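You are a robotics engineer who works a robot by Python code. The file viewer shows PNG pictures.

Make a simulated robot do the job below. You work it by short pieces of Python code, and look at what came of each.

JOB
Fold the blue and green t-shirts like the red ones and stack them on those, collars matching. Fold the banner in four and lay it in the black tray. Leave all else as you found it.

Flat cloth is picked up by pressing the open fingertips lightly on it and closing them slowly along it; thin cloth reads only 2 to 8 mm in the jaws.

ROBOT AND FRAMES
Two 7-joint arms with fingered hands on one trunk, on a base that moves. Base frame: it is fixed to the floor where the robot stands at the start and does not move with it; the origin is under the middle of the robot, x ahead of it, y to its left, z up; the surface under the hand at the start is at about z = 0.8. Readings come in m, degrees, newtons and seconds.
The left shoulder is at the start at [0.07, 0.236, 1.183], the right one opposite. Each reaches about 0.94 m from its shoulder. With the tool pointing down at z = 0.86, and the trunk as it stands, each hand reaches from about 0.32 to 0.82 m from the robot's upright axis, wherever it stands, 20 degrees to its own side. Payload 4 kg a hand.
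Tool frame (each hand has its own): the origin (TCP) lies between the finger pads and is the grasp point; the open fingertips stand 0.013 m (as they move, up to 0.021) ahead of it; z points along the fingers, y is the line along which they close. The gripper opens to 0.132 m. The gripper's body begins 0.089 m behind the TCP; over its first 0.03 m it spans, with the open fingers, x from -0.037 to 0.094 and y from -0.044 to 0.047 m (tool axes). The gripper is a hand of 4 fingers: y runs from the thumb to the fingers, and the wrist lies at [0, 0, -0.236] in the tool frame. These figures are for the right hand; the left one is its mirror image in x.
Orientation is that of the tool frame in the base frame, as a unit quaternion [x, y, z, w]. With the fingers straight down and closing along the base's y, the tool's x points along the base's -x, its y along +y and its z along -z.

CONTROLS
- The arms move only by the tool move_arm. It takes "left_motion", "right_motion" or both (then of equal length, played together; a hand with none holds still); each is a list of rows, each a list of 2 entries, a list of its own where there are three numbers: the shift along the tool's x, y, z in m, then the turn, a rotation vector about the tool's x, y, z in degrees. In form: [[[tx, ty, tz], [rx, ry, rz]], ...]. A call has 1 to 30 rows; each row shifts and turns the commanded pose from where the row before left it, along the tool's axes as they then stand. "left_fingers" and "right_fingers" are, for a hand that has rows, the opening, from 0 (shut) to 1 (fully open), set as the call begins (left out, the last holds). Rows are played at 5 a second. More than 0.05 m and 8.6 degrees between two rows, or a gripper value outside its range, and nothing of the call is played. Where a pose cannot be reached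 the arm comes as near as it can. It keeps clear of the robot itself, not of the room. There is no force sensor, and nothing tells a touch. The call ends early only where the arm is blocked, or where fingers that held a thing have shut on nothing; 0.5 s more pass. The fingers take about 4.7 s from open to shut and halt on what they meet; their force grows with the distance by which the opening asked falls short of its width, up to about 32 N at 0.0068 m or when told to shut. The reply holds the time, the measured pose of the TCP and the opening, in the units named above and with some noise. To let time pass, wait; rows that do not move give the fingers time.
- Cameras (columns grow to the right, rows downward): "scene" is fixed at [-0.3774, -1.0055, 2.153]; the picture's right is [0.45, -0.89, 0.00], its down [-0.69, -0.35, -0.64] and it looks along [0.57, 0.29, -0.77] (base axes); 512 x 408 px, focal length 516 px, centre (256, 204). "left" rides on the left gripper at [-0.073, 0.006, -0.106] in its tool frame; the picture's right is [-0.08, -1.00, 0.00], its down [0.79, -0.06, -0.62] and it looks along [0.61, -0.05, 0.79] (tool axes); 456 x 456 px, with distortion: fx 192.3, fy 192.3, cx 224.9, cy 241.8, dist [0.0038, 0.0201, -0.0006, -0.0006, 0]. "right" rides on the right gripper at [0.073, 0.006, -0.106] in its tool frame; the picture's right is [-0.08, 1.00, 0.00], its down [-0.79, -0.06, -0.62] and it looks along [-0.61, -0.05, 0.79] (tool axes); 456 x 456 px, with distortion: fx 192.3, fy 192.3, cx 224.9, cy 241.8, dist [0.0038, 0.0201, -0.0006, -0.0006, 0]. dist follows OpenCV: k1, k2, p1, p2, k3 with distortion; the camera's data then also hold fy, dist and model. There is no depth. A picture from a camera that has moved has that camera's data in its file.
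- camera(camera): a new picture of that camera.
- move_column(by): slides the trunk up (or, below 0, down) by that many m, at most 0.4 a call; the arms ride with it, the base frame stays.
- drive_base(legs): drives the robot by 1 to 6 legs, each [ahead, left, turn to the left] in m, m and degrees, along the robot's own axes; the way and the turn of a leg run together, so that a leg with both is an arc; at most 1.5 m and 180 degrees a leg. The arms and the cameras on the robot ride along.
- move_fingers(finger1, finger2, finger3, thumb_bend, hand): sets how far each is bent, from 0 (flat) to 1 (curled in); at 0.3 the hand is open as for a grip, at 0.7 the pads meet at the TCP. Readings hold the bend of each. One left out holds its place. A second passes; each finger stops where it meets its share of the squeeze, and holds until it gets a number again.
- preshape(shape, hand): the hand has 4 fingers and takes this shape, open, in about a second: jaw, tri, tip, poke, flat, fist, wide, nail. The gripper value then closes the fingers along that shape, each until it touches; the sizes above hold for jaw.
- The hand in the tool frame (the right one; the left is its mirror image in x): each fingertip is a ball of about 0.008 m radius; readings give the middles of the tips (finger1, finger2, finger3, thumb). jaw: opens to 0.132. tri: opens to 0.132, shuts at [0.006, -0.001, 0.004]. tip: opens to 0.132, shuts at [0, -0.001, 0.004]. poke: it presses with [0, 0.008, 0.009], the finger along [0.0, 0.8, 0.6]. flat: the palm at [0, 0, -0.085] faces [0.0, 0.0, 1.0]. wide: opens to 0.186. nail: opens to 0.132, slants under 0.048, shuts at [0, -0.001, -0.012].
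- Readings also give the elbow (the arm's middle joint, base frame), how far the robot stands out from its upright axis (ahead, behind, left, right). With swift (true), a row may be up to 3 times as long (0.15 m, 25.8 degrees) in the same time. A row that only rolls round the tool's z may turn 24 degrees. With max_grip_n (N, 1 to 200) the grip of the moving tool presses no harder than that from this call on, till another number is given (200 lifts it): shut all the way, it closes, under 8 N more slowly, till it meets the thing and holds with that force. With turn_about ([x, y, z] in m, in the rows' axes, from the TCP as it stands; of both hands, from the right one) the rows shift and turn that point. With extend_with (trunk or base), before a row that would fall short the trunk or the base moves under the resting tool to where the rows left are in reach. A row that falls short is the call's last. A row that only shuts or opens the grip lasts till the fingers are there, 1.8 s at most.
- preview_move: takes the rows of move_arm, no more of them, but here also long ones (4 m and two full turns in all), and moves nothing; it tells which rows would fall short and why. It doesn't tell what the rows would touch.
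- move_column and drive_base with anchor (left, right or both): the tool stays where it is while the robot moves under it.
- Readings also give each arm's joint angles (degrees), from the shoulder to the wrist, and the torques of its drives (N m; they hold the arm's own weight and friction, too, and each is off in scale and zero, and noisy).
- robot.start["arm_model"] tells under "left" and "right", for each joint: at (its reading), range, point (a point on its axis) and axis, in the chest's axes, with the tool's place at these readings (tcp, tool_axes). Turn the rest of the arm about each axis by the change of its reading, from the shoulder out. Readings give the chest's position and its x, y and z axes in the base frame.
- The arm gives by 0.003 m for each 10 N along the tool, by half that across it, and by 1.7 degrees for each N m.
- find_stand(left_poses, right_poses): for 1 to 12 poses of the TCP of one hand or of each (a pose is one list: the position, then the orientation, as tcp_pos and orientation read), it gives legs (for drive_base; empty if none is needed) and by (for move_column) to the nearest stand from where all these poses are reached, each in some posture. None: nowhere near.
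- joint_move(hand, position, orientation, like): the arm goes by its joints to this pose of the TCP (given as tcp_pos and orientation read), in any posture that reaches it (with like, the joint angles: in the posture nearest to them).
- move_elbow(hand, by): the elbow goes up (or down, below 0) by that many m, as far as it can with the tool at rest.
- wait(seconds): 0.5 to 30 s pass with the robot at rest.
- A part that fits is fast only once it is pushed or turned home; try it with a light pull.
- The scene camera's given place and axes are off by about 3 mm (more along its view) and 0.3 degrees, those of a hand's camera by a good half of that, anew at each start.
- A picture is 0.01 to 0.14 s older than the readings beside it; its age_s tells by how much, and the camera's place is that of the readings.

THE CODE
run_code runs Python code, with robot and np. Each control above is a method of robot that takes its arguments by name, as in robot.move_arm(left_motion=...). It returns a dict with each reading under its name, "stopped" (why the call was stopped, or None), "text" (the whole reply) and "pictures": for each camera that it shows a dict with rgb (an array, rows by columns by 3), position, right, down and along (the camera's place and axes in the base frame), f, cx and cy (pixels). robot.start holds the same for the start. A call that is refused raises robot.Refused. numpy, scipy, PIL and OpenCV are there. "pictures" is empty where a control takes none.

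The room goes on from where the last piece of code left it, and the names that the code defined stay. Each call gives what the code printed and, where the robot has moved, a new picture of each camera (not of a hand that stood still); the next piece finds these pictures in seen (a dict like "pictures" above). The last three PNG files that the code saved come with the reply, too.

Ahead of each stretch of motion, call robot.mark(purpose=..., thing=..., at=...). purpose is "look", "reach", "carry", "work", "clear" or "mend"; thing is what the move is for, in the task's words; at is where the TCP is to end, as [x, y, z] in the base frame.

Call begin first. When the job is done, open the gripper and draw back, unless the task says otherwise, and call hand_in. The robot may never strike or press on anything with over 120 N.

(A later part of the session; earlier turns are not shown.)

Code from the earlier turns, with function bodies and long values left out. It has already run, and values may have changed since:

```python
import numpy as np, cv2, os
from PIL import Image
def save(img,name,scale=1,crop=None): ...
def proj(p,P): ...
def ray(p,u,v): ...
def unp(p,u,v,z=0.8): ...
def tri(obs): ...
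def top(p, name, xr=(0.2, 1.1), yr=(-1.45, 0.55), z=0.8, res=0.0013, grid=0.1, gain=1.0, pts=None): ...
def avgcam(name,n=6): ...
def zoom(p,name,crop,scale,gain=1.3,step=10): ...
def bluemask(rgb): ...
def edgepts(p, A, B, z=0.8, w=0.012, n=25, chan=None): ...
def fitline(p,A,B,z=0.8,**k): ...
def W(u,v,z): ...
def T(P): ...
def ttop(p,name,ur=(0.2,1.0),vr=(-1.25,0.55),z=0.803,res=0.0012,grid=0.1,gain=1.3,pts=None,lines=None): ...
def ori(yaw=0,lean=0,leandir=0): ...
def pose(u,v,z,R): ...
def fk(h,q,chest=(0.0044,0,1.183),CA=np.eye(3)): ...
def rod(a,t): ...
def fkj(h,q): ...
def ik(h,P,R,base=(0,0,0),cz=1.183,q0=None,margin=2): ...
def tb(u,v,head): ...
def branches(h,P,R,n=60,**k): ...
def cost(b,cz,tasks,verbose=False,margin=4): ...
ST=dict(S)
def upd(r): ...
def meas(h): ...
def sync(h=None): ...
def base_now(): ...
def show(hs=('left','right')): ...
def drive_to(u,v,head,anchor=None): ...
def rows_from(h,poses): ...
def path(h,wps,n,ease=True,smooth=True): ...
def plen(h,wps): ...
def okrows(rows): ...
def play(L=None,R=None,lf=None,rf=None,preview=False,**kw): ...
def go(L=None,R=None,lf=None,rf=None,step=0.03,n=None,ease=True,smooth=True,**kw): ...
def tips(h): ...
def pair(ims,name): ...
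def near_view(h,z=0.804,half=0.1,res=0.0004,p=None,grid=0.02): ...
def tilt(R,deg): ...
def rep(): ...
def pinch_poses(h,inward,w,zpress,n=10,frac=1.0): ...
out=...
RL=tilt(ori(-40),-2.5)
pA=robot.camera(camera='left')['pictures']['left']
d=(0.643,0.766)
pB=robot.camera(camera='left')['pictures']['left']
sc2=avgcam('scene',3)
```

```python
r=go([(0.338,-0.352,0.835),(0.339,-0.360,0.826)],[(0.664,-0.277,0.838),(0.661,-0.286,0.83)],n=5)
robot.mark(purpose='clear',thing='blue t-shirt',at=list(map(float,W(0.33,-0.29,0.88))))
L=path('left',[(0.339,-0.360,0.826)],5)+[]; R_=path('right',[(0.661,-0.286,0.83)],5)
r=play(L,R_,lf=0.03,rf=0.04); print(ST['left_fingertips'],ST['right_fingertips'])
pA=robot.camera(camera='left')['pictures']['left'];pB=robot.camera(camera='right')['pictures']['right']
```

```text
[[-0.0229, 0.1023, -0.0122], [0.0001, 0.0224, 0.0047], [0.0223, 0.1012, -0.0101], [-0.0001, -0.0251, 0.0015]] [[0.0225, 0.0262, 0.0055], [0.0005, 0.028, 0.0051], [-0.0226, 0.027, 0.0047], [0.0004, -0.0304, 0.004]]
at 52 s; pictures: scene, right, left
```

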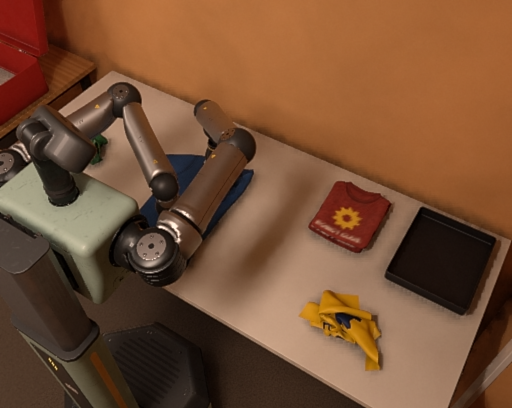

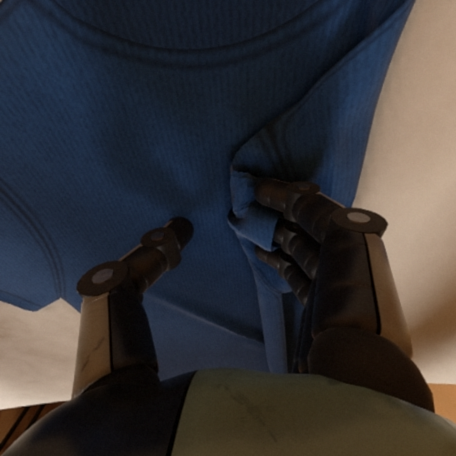

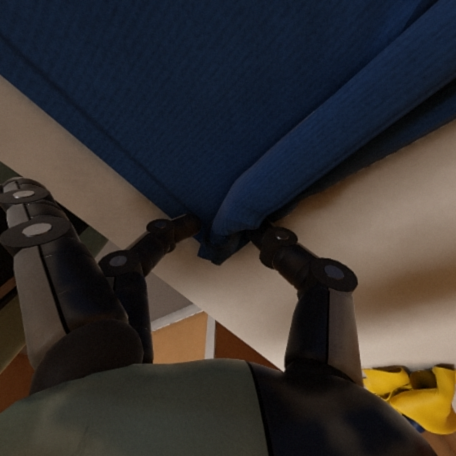

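```python
r=go([(0.335,-0.33,0.827),(0.33,-0.295,0.838),(0.33,-0.26,0.885,ori(35))],[(0.661,-0.24,0.83),(0.661,-0.205,0.84),(0.65,-0.20,0.90)],n=12); show()
sc2=avgcam('scene',3)
pair([ttop(q,None,ur=(0.2,0.9),vr=(-0.6,0.05),res=0.0013,lines=[out],gain=1.8) for q in (sc2,seen['right'],seen['left'])][:1]+[ttop(robot.camera(camera=h)['pictures'][h],None,ur=(0.2,0.9),vr=(-0.6,0.05),res=0.0013,lines=[out],gain=1.8) for h in ('right','left')],'a.png')
```

```text
left T [ 0.3285 -0.2578  0.8852] cmd [ 0.33  -0.26   0.885] w 0.031 y [-0.58  0.82 -0.01] z [ 0.   -0.01 -1.  ] q [109, 5, -101, 138, -70, 6, -13]
right T [ 0.65   -0.2001  0.8995] cmd [ 0.65 -0.2   0.9 ] w 0.041 y [ 0.   -1.    0.02] z [-0.01 -0.02 -1.  ] q [108, -10, -118, 61, -72, 30, -108]
base T [ 0.061 -0.268] 0.5 chest z 1.1841 clock 55.7
at 56 s; pictures: scene, right, left, a.png
```

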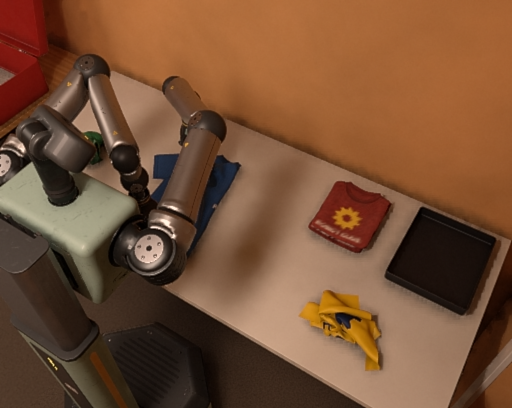

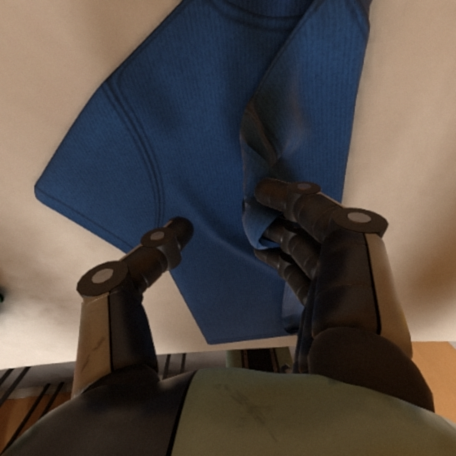

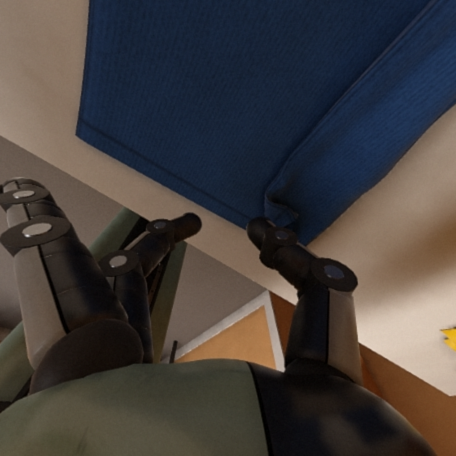

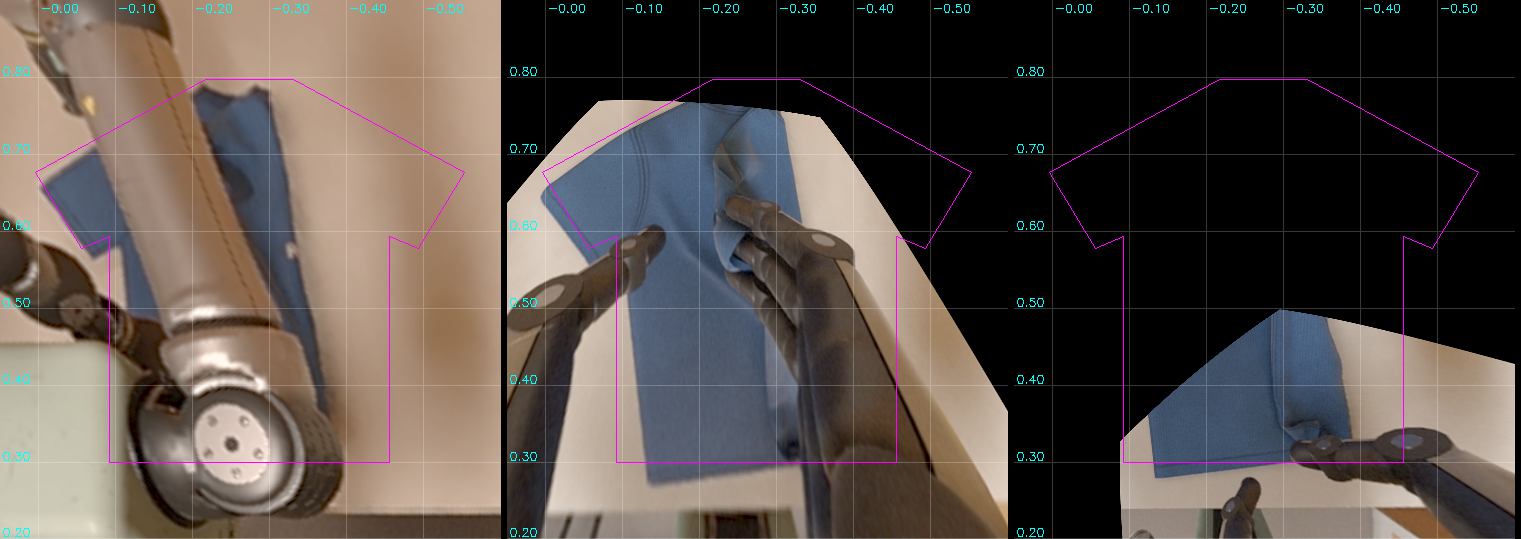

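```python
pr=avgcam('right',3)
pair([zoom(pr,None,(180,0,400,340),3,gain=2.2,step=20),zoom(seen['left'],None,(200,60,456,300),3,gain=2.2,step=20)],'c.png')
zoom(sc2,'b.png',(140,130,270,270),6,gain=1.8)
```

```text
at 56 s; pictures: c.png, b.png
```

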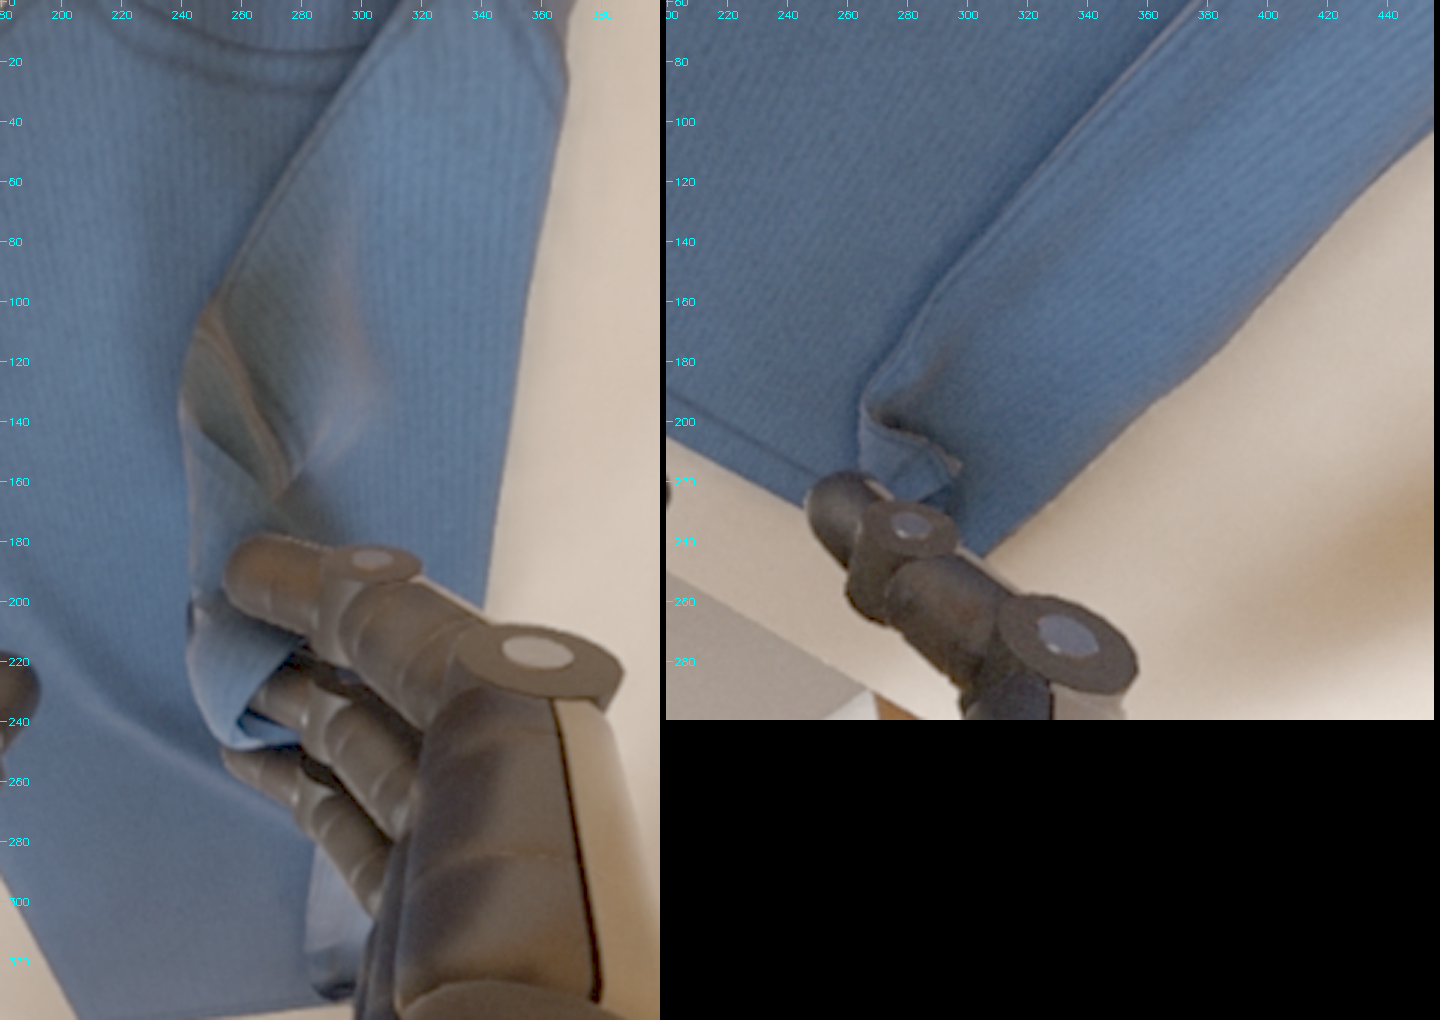

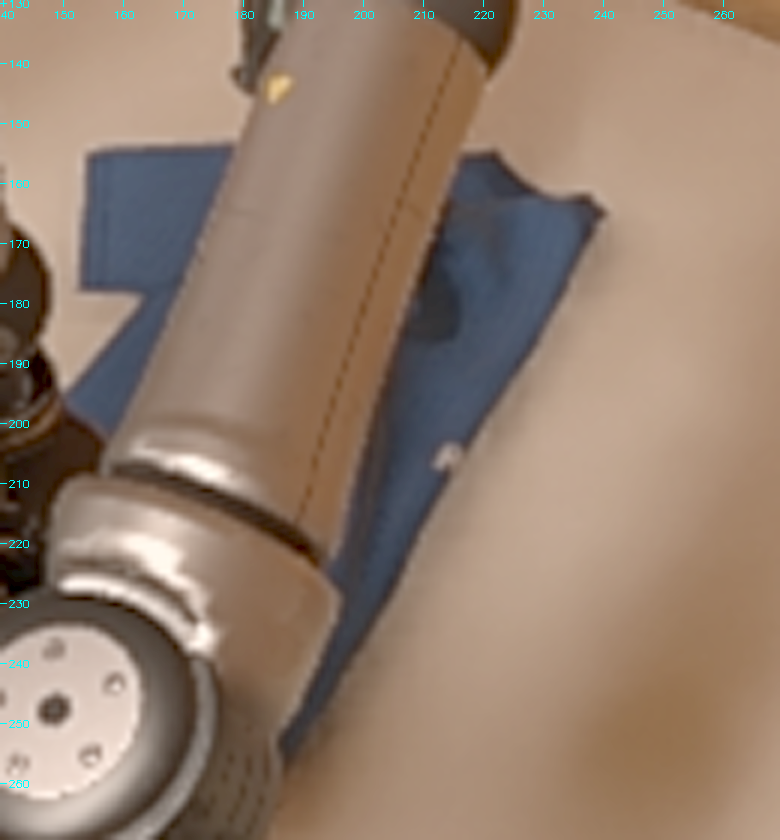

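```python
robot.mark(purpose='mend',thing='blue t-shirt',at=list(map(float,W(0.66,-0.375,0.89))))
r=go(None,[(0.655,-0.28,0.915),(0.662,-0.34,0.905),(0.665,-0.385,0.885)],n=12); show(['right'])
def views(name='a.png',hs=('right','left'),ur=(0.2,0.9),vr=(-0.6,0.05),res=0.0013,z=0.803,**k):
    global sc2,HC
    sc2=avgcam('scene',3); HC={h:avgcam(h,2) for h in hs}
    pair([ttop(q,None,ur=ur,vr=vr,res=res,gain=1.8,z=z,**k) for q in [sc2]+[HC[h] for h in hs]],name)
views(lines=[[(0.303,-0.412),(0.785,-0.364)]])
```

```text
right T [ 0.665  -0.3842  0.8846] cmd [ 0.665 -0.385  0.885] w 0.041 y [ 0.   -1.    0.01] z [-0.   -0.01 -1.  ] q [109, 16, -121, 81, -68, 22, -116]
base T [ 0.061 -0.268] 0.5 chest z 1.1842 clock 59.5
at 60 s; pictures: scene, right, a.png
```

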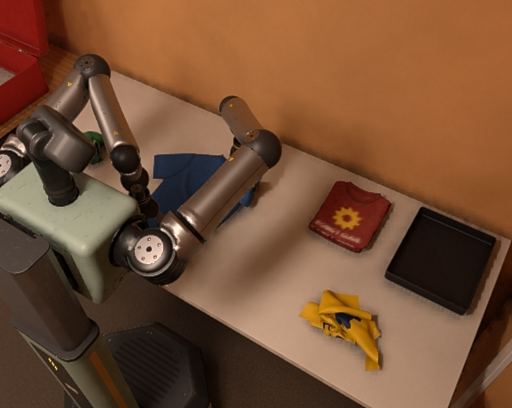

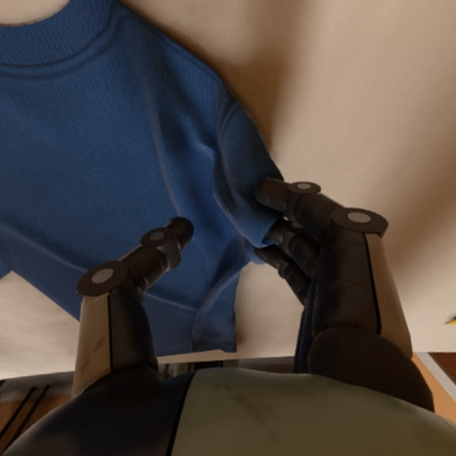

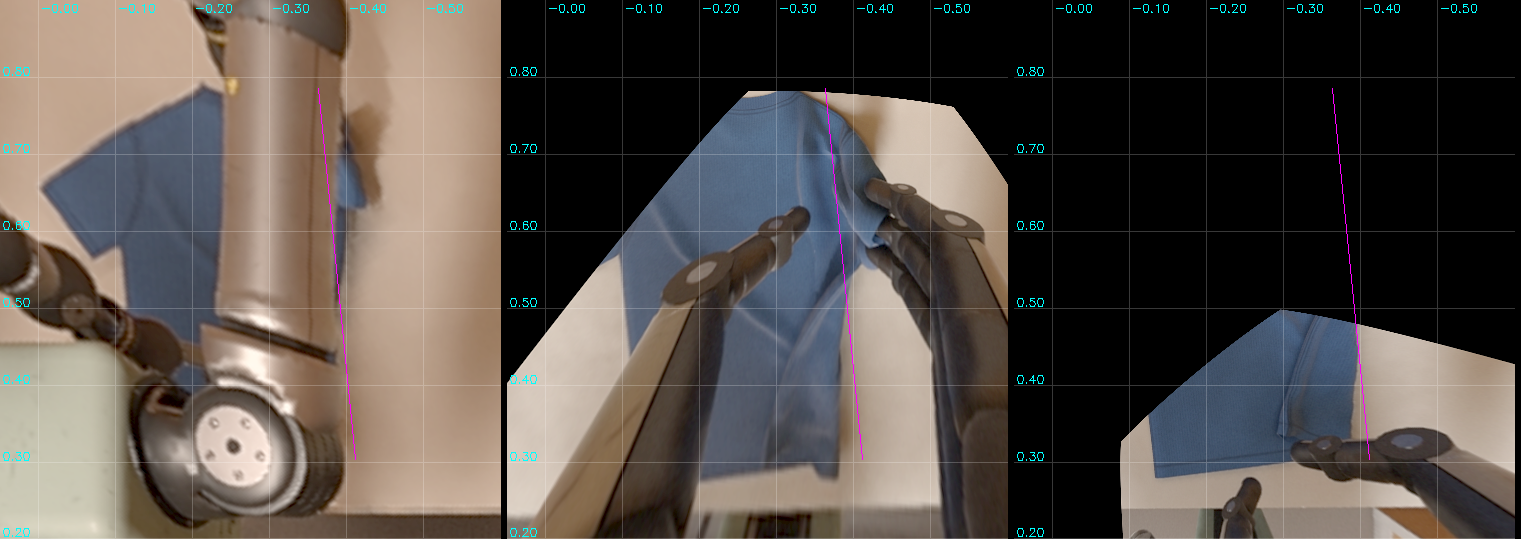

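```python
robot.mark(purpose='work',thing='blue t-shirt',at=list(map(float,W(0.66,-0.265,0.84))))
r=go(None,[(0.663,-0.335,0.885),(0.661,-0.29,0.865),(0.66,-0.262,0.84)],n=10); show(['right'])
views(lines=[[(0.303,-0.412),(0.785,-0.364)]])
```

```text
right T [ 0.6603 -0.2608  0.8394] cmd [ 0.66  -0.262  0.84 ] w 0.041 y [-0.   -1.    0.02] z [-0.01 -0.02 -1.  ] q [102, -1, -120, 67, -67, 22, -110]
base T [ 0.061 -0.268] 0.5 chest z 1.1841 clock 62.2
at 62 s; pictures: scene, right, a.png
```

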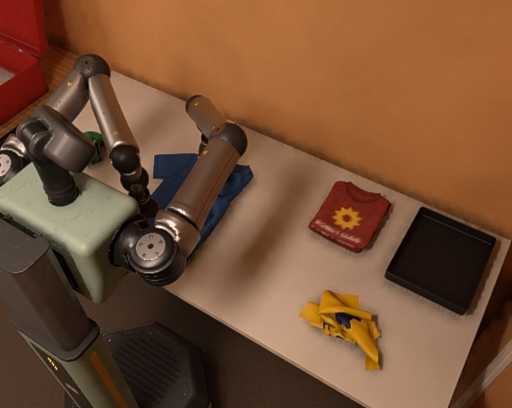

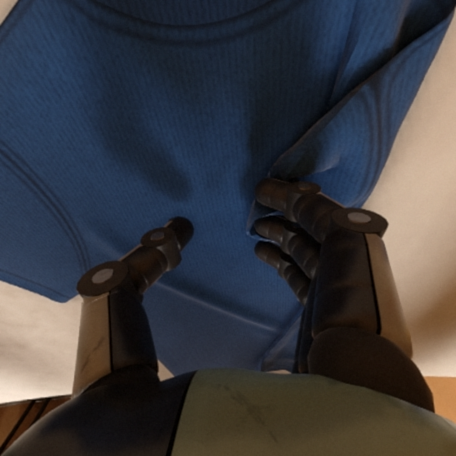

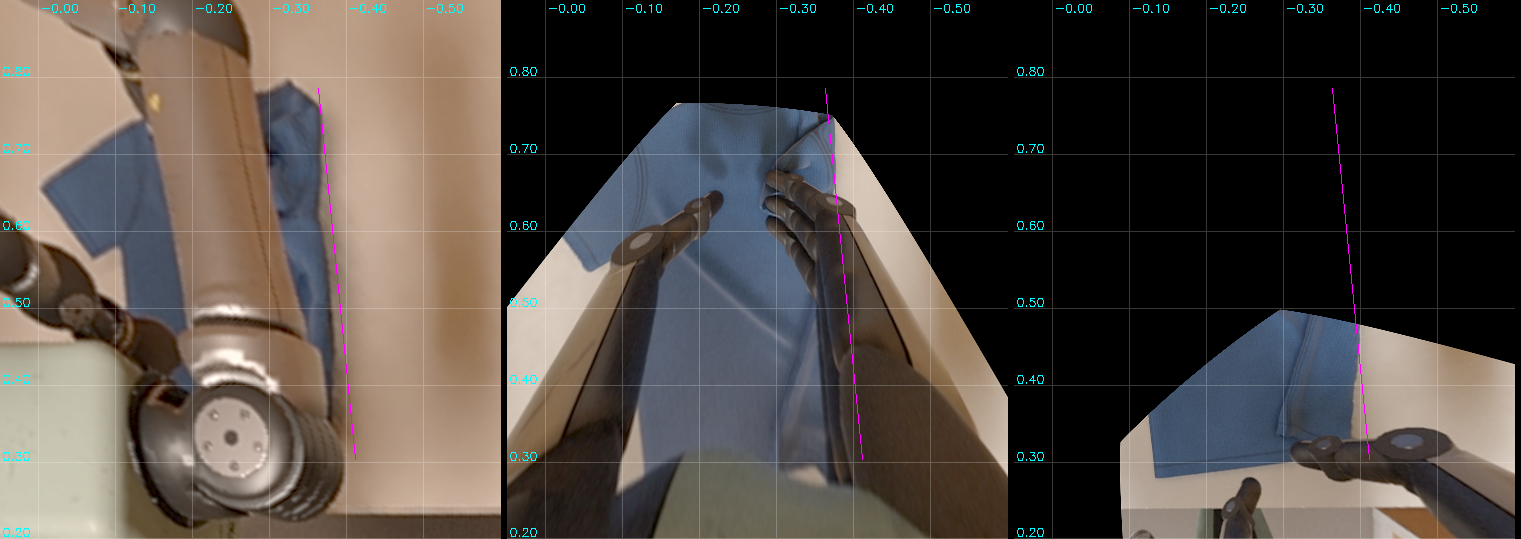

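```python
robot.mark(purpose='reach',thing='blue t-shirt',at=list(map(float,W(0.64,-0.05,0.815))))
r=go([(0.40,-0.12,0.93,ori(15)),(0.62,-0.02,0.94,ori(0))],[(0.66,-0.275,0.88),(0.66,-0.30,0.97)],lf=0.04,n=14); show()
views(lines=[[(0.303,-0.412),(0.785,-0.364)]])
Image.fromarray(zoom(HC['right'],None,(100,30,400,380),3,gain=2.0,step=20)).save('b.png')
```

```text
OFF left 0.3231 27.0
OFF right 0.1065 0.4
clock: 64.4
left_tcp_pos: [0.3316, -0.2242, 0.9087]
left_orientation: [-0.191, 0.982, -0.001, -0.001]
left_width: 0.0403
left_shape: tip
left_bend: [0.0, 0.58, 0.02, 0.58]
left_fingertips: [[-0.0229, 0.1023, -0.0122], [-0.0001, 0.0285, 0.0054], [0.0223, 0.1012, -0.0101], [0.0005, -0.0301, 0.0042]]
left_joint angles: [101.4, 20.8, -90.2, 144.2, -83.5, 9.2, -29.7]
left_joint torques: [18.08, 2.6, 7.96, -2.24, -0.06, -0.3, 0.09]
left_elbow: [0.4619, 0.0251, 1.2501]
left hand out of reach, approache
Traceback (most recent call last):
  File "code35", line 3, in <module>
    r=go([(0.40,-0.12,0.93,ori(15)),(0.62,-0.02,0.94,ori(0))],[(0.66,-0.275,0.88),(0.66,-0.30,0.97)],lf=0.04,n=14); show()
  File "code12", line 62, in go
    return play(PL,PR,lf,rf,**kw)
  File "code12", line 54, in play
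    print(r['text'][:500]); sync(); raise RuntimeError('move fell short')
                                    ^^^^^^^^^^^^^^^^^^^^^^^^^^^^^^^^^^^^^
RuntimeError: move fell short
at 64 s; pictures: scene, right, left
```

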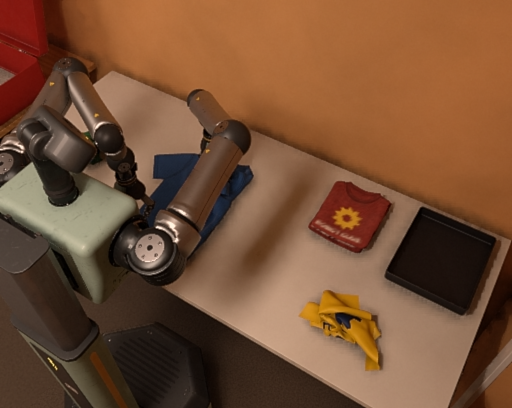

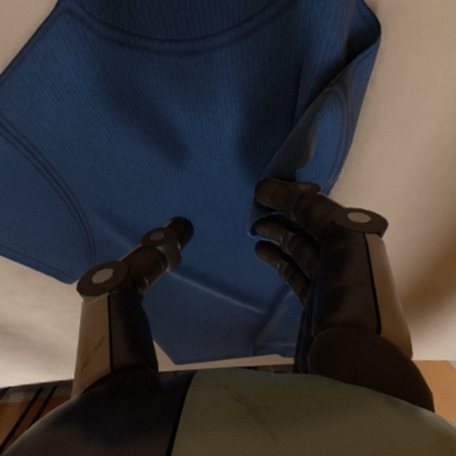

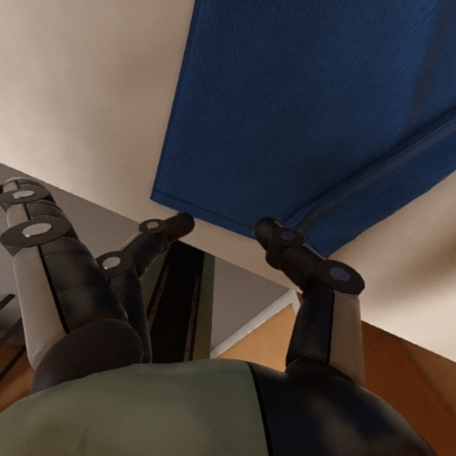

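```python
show(); pr=avgcam('right',4)
zoom(pr,'a.png',(220,120,360,300),6,gain=2.4,step=20)
zoom(avgcam('scene',3),'b.png',(180,130,280,250),8,gain=1.8)
```

```text
left T [ 0.3499 -0.1944  0.9087] cmd [ 0.3499 -0.1944  0.9087] w 0.0403 y [-0.45  0.89 -0.  ] z [-0. -0. -1.] q [101, 21, -90, 144, -84, 9, -30]
right T [ 0.6603 -0.2713  0.8674] cmd [ 0.6603 -0.2713  0.8674] w 0.041 y [ 0.   -1.    0.01] z [-0.01 -0.01 -1.  ] q [105, 1, -118, 70, -69, 24, -110]
base T [ 0.061 -0.268] 0.5 chest z 1.1832 clock 64.4
at 64 s; pictures: a.png, b.png
```

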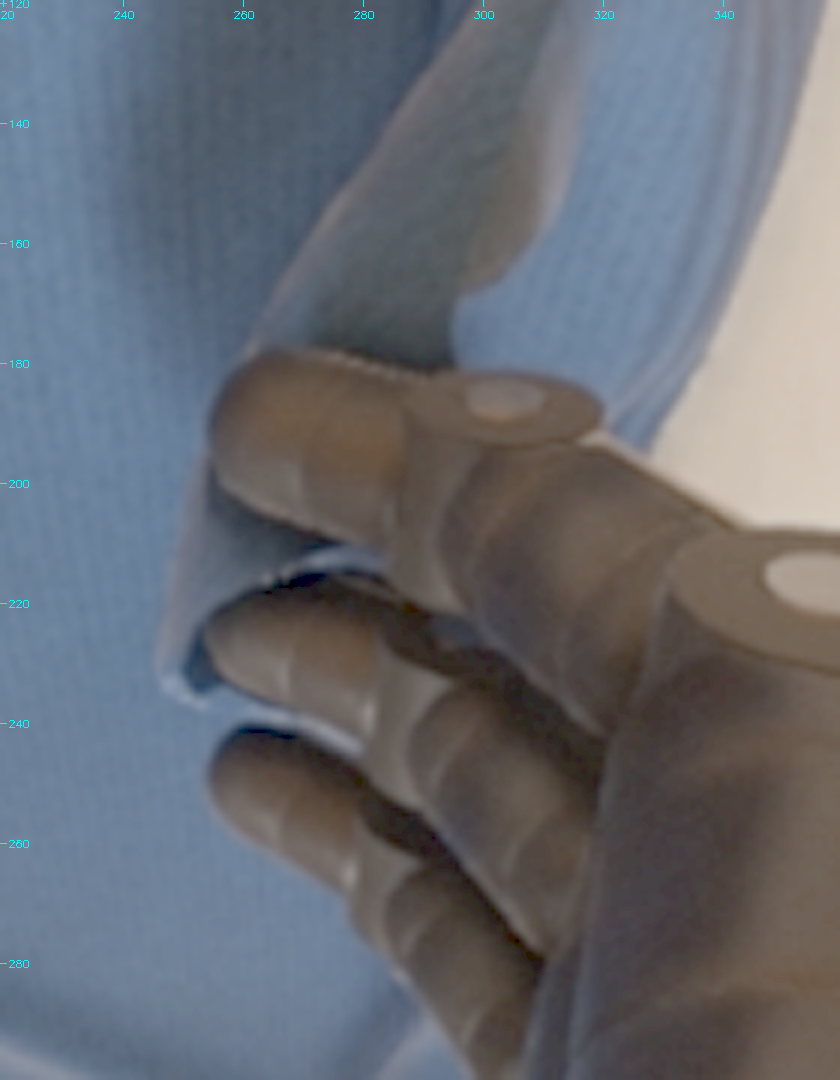

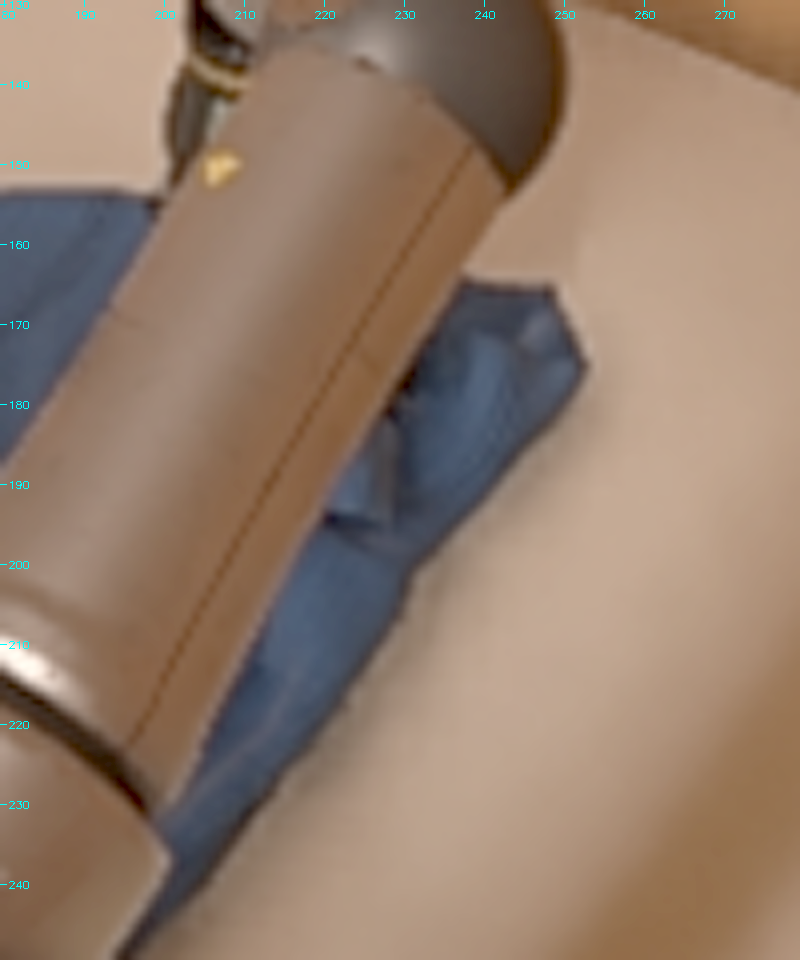

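```python
robot.mark(purpose='mend',thing='blue t-shirt',at=list(map(float,W(0.66,-0.228,0.84))))
r=go(None,[(0.662,-0.228,0.84,ori(180))],n=5)
r=upd(robot.move_fingers(hand='right',finger1=0.05,finger3=0.05)); print(ST['right_fingertips'])
r=upd(robot.wait(seconds=0.6)); print(ST['right_fingertips'])
```

```text
[[0.0238, 0.0785, 0.0005], [0.0005, 0.028, 0.0051], [-0.0226, 0.0798, 0.0007], [-0.0012, -0.0302, 0.0032]]
[[0.0237, 0.0956, -0.0072], [0.0005, 0.028, 0.0051], [-0.0223, 0.0957, -0.0075], [0.0, -0.0299, 0.0031]]
at 68 s; pictures: scene, right
```

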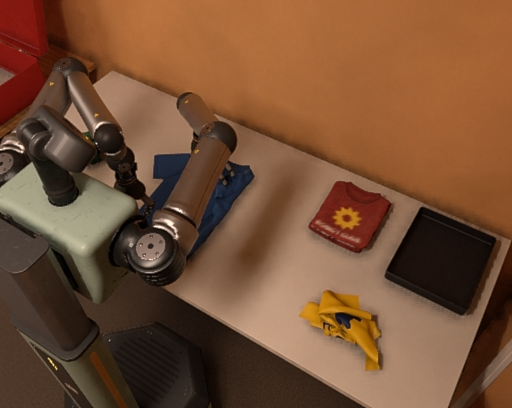

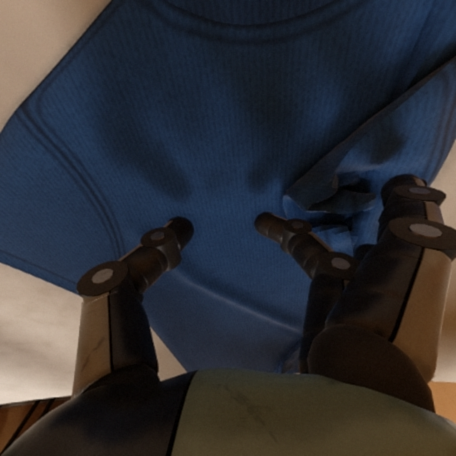

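```python
_play=play
def check(L,R):
    n=len(L if L is not None else R); k=int(np.ceil(n/30)); idx=list(range(k-1,n,k)); idx+= [] if idx[-1]==n-1 else [n-1]
    a={}
    if L is not None: a['left_motion']=rows_from('left',[L[i] for i in idx])
    if R is not None: a['right_motion']=rows_from('right',[R[i] for i in idx])
    t=robot.preview_move(**a)['text']
    return t.startswith('every row is in reach'),t
def play(L=None,R=None,lf=None,rf=None,preview=False,force=False,**kw):
    ok,t=check(L,R)
    if preview: print('PREVIEW',t[:700] if not ok else 'ok'); return ok
    if not ok and not force: print(t[:900]); raise RuntimeError('preview says out of reach; nothing moved')
    return _play(L,R,lf,rf,**kw)
robot.mark(purpose='reach',thing='blue t-shirt',at=list(map(float,W(0.64,-0.05,0.815))))
r=go([(0.48,-0.14,0.915,ori(15)),(0.62,-0.02,0.94,ori(0))],[(0.662,-0.228,0.88),(0.66,-0.29,0.97)],n=14); show()
views(lines=[[(0.303,-0.412),(0.785,-0.364)]])
Image.fromarray(zoom(HC['right'],None,(100,30,400,380),3,gain=2.0,step=20)).save('b.png')
```

```text
left T [ 0.6202 -0.0189  0.94  ] cmd [ 0.62 -0.02  0.94] w 0.0403 y [ 0.  1. -0.] z [ 0. -0. -1.] q [121, 36, -125, 97, -71, 22, -123]
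right T [ 0.6587 -0.2888  0.97  ] cmd [ 0.66 -0.29  0.97] w 0.1174 y [ 0.   -1.    0.01] z [ 0.01 -0.01 -1.  ] q [118, 4, -119, 75, -72, 32, -110]
base T [ 0.061 -0.268] 0.5 chest z 1.1834 clock 71.4
at 71 s; pictures: scene, right, left, a.png, b.png
```

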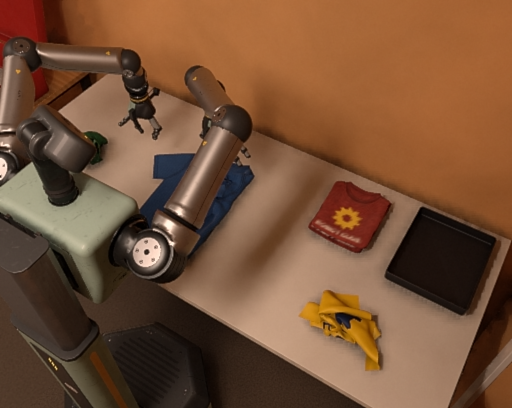

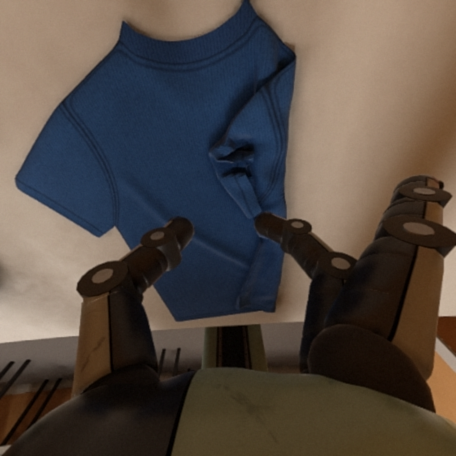

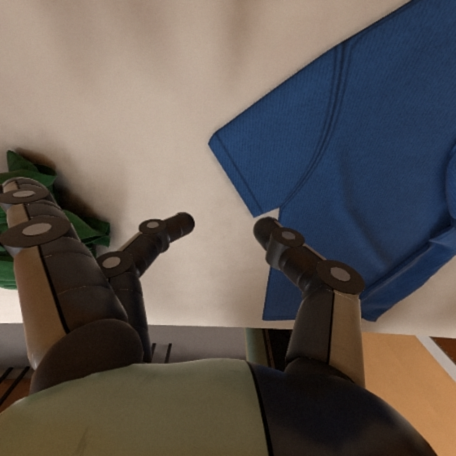

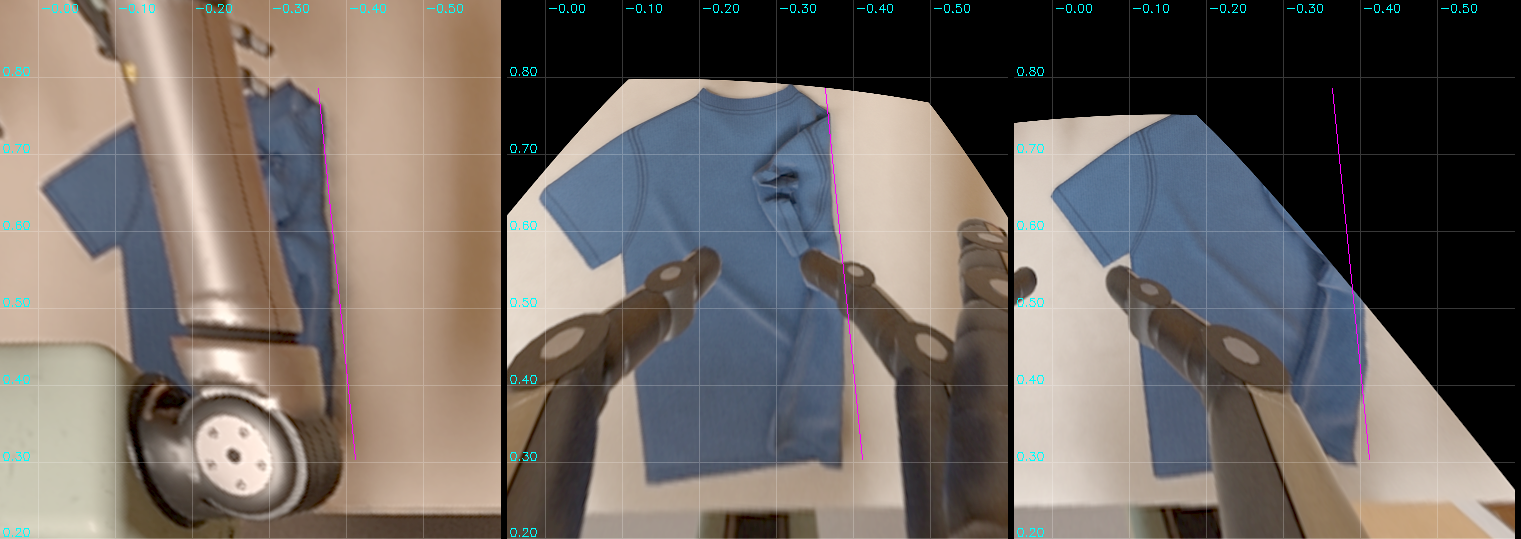

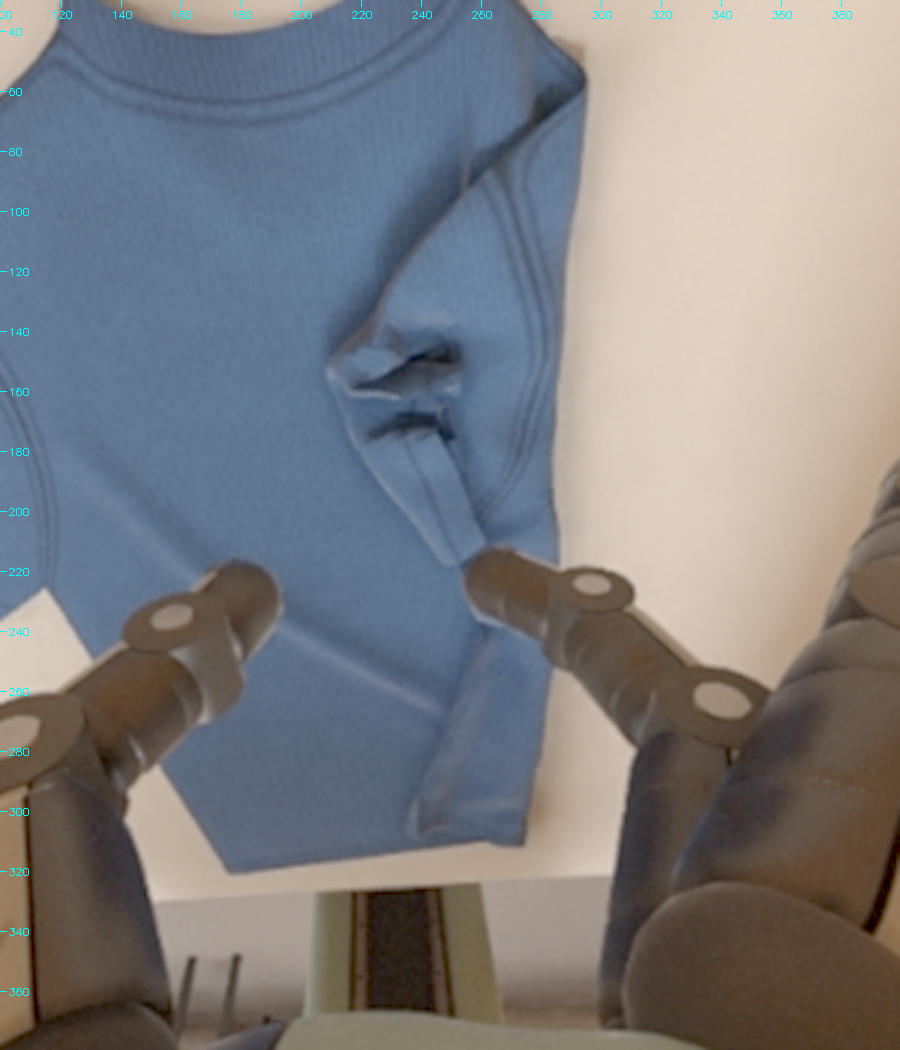

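```python
rA=HC['right']
r=upd(robot.preshape(shape='tip',hand='right'))
robot.mark(purpose='mend',thing='blue t-shirt',at=list(map(float,W(0.665,-0.31,0.825))))
r=go(None,[(0.665,-0.30,0.92,ori(200)),(0.665,-0.305,0.875,ori(225))],rf=0.035,n=18); show(['right'])
rB=avgcam('right',3)
pair([zoom(rA,None,(190,110,300,230),6,gain=2.2),zoom(rB,None,(140,100,320,260),4.5,gain=2.2)],'a.png')
```

```text
right T [ 0.6643 -0.304   0.8751] cmd [ 0.665 -0.305  0.875] w 0.0353 y [ 0.71 -0.71  0.01] z [ 0.   -0.01 -1.  ] q [113, 3, -130, 78, -57, 30, -149]
base T [ 0.061 -0.268] 0.5 chest z 1.1834 clock 76.2
at 76 s; pictures: scene, right, a.png
```

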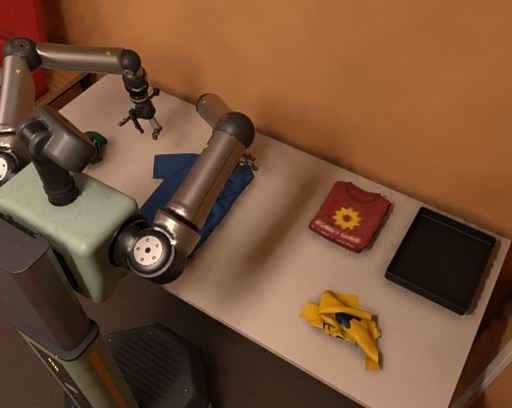

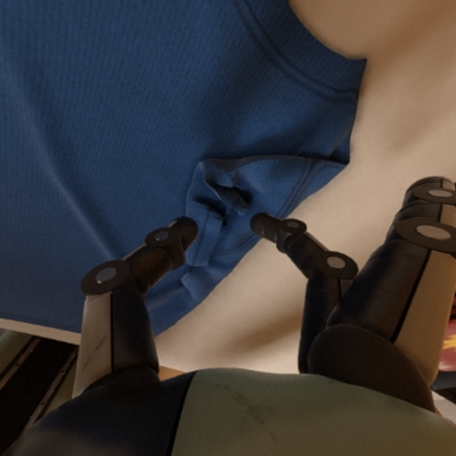

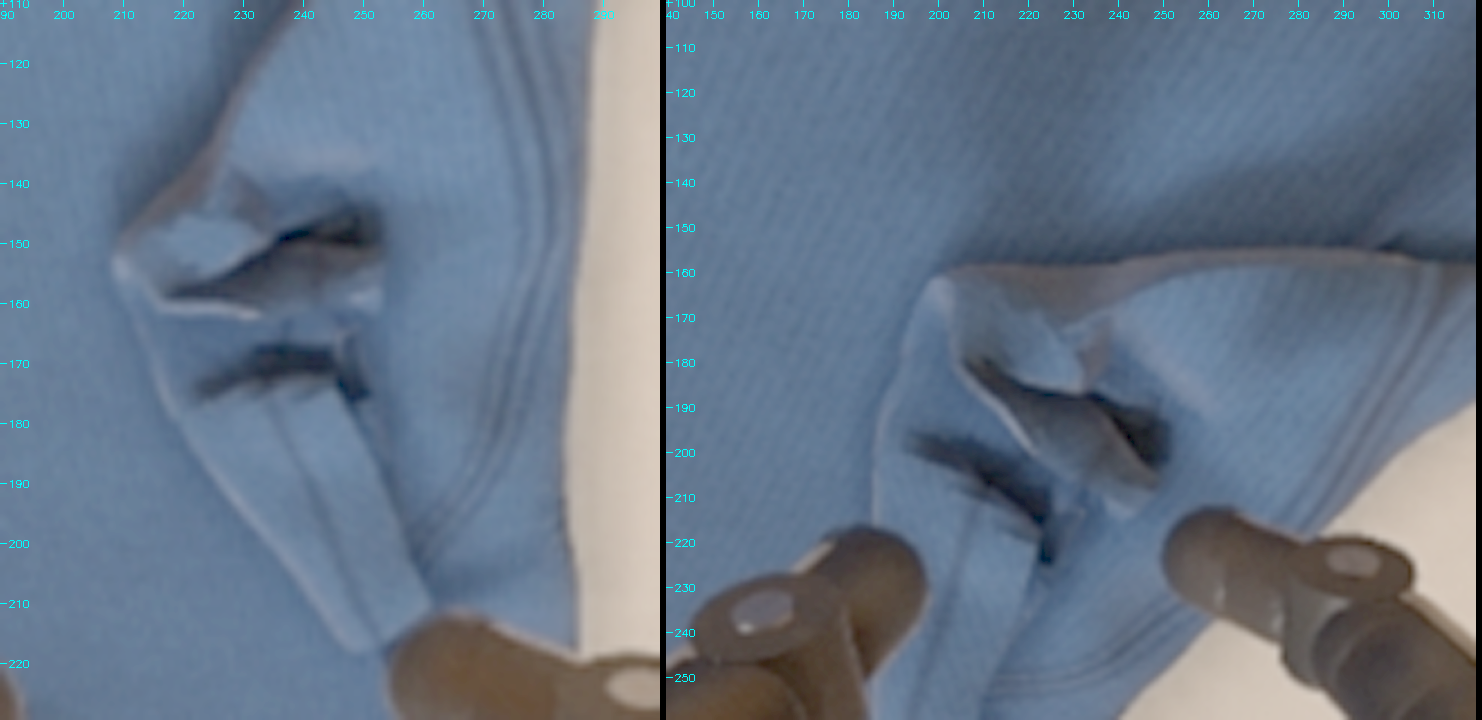

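```python
for nm,a,b in (('lefttip',(209,154),(199,162.5)),('ridgeL',(216,159.5),(206,182)),('ridgeMid',(232,161.7),(221,200)),('corner',(253,160),(243,214)),('dark',(250,174),(224,223))):
    X,e=tri([(rA,*a),(rB,*b)]);print(nm,T(X).round(4),e)
ttop(rB,'a.png',ur=(0.56,0.8),vr=(-0.42,-0.2),res=0.0003,grid=0.02,z=0.82,gain=2.2)
```

```text
lefttip [ 0.6719 -0.2702  0.8162] [array([-0.1,  0.4]), array([ 0.5, -0.3])]
ridgeL [ 0.6714 -0.2799  0.8421] [array([-0.1,  0.3]), array([ 0.4, -0.2])]
ridgeMid [ 0.6668 -0.2982  0.8398] [array([-0.1,  0.4]), array([ 0.5, -0.3])]
corner [ 0.6652 -0.3241  0.8314] [array([ 0. , -0.2]), array([-0.2,  0.2])]
dark [ 0.6447 -0.3209  0.8237] [array([-0.3,  0.9]), array([ 1. , -0.5])]
at 76 s; pictures: a.png
```

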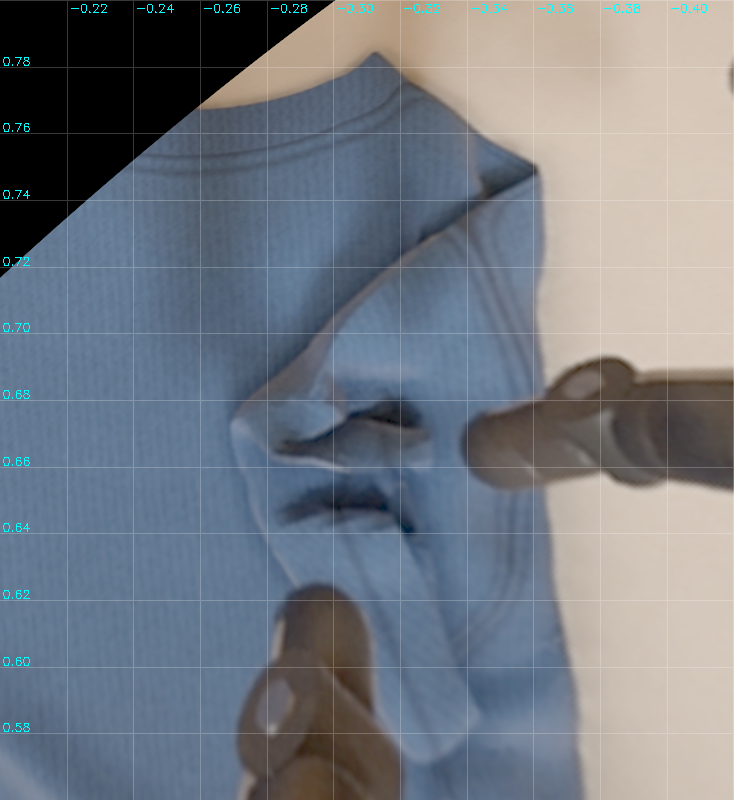

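```python
RR=ori(241)
r=go(None,[(0.667,-0.314,0.855,RR),(0.667,-0.314,0.832,RR)],n=6)
r=go(None,[(0.667,-0.314,0.832,RR)],n=8,rf=0,max_grip_n=10); print(ST['right_width'],ST['right_fingertips'])
pA=robot.camera(camera='right')['pictures']['right']
zoom(pA,'a.png',(140,120,320,300),4,gain=2.2)
```

```text
0.0 [[0.0228, 0.0778, 0.0043], [-0.0007, 0.0063, 0.0071], [-0.0228, 0.0776, 0.0037], [-0.0004, -0.0123, 0.0055]]
at 82 s; pictures: scene, right, a.png
```

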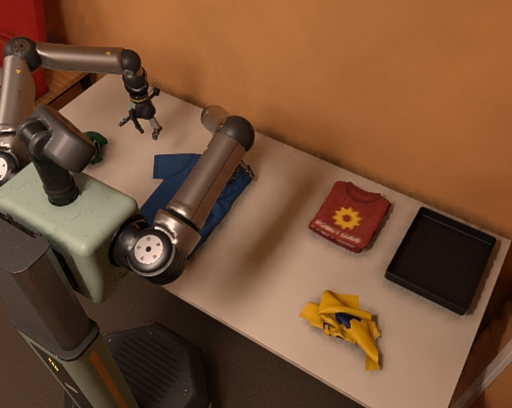

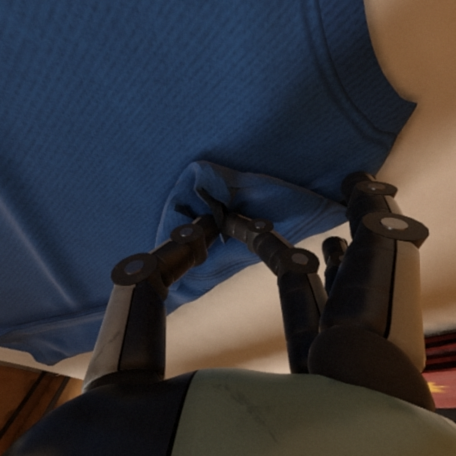

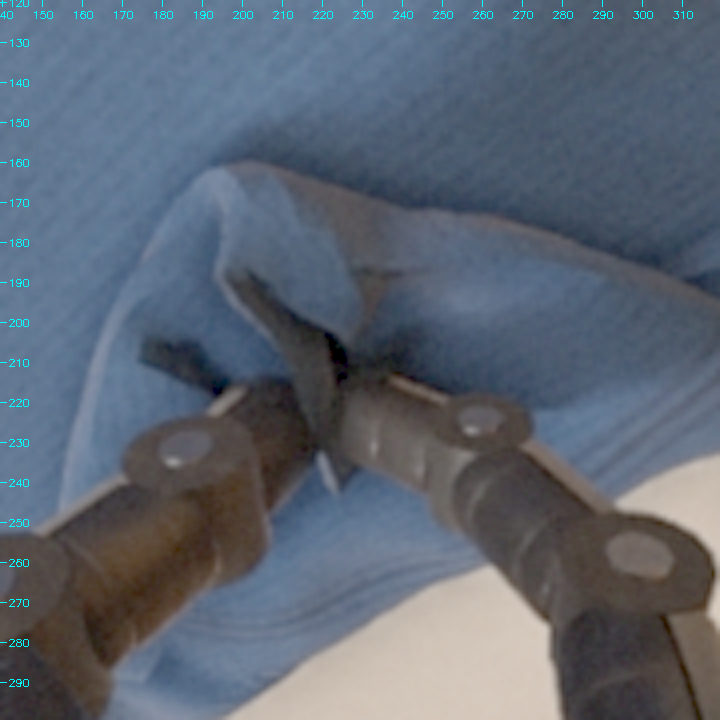

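```python
r=go(None,[(0.667,-0.305,0.855,ori(238)),(0.664,-0.265,0.862,ori(225)),(0.660,-0.228,0.835,ori(210))],n=12); show(['right'])
views(hs=('right',),lines=[[(0.303,-0.412),(0.785,-0.364)]])
```

```text
right T [ 0.6602 -0.2268  0.8343] cmd [ 0.66  -0.228  0.835] w 0.0 y [ 0.5  -0.87  0.01] z [ 0.01 -0.01 -1.  ] q [105, -7, -127, 66, -60, 28, -133]
base T [ 0.061 -0.268] 0.5 chest z 1.1834 clock 84.8
at 85 s; pictures: scene, right, a.png
```

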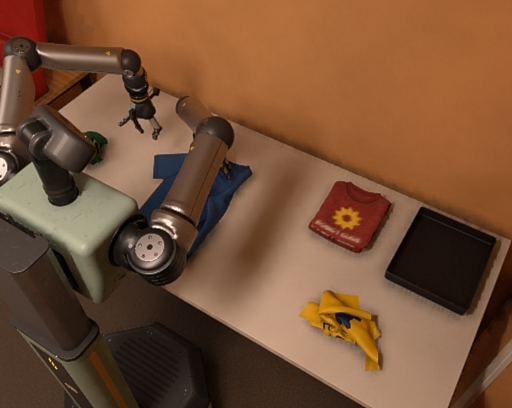

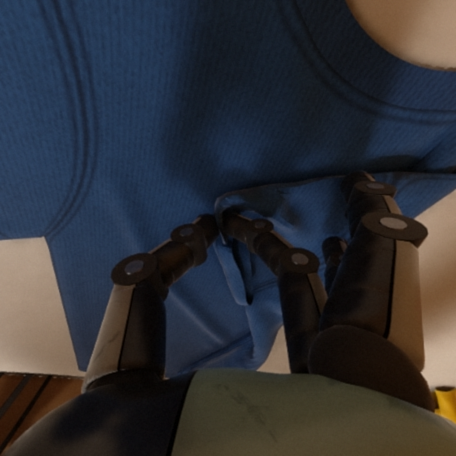

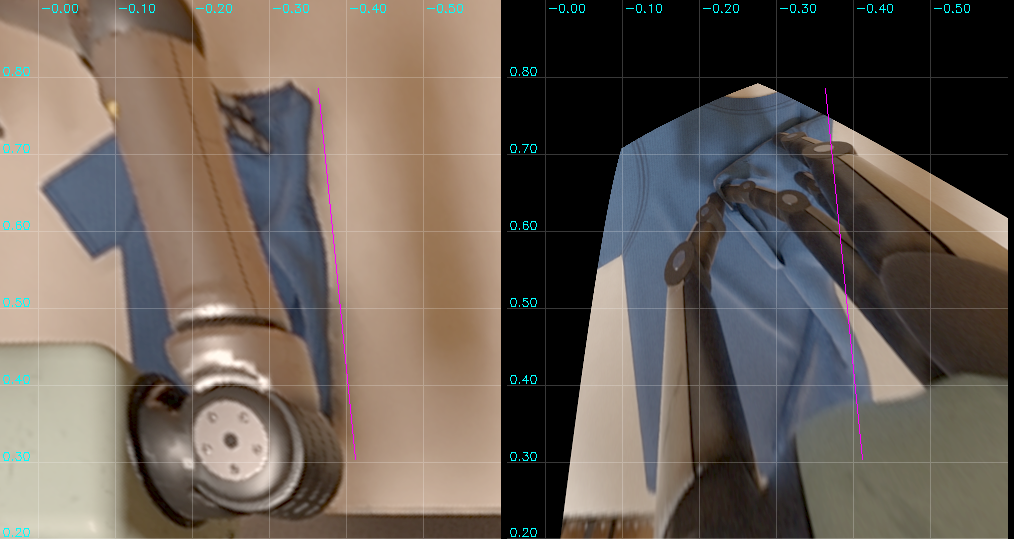

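```python
r=go(None,[(0.672,-0.275,0.915,ori(200)),(0.687,-0.365,0.966,ori(190)),(0.693,-0.44,0.952,ori(185))],n=16); show(['right'])
views(hs=('right','left'),lines=[[(0.303,-0.412),(0.785,-0.364)]])
```

```text
right T [ 0.6925 -0.4398  0.9524] cmd [ 0.693 -0.44   0.952] w 0.0 y [ 0.08 -1.    0.01] z [ 0.   -0.01 -1.  ] q [118, 19, -127, 77, -70, 31, -129]
base T [ 0.061 -0.268] 0.5 chest z 1.1834 clock 88.8
at 89 s; pictures: scene, right, a.png
```

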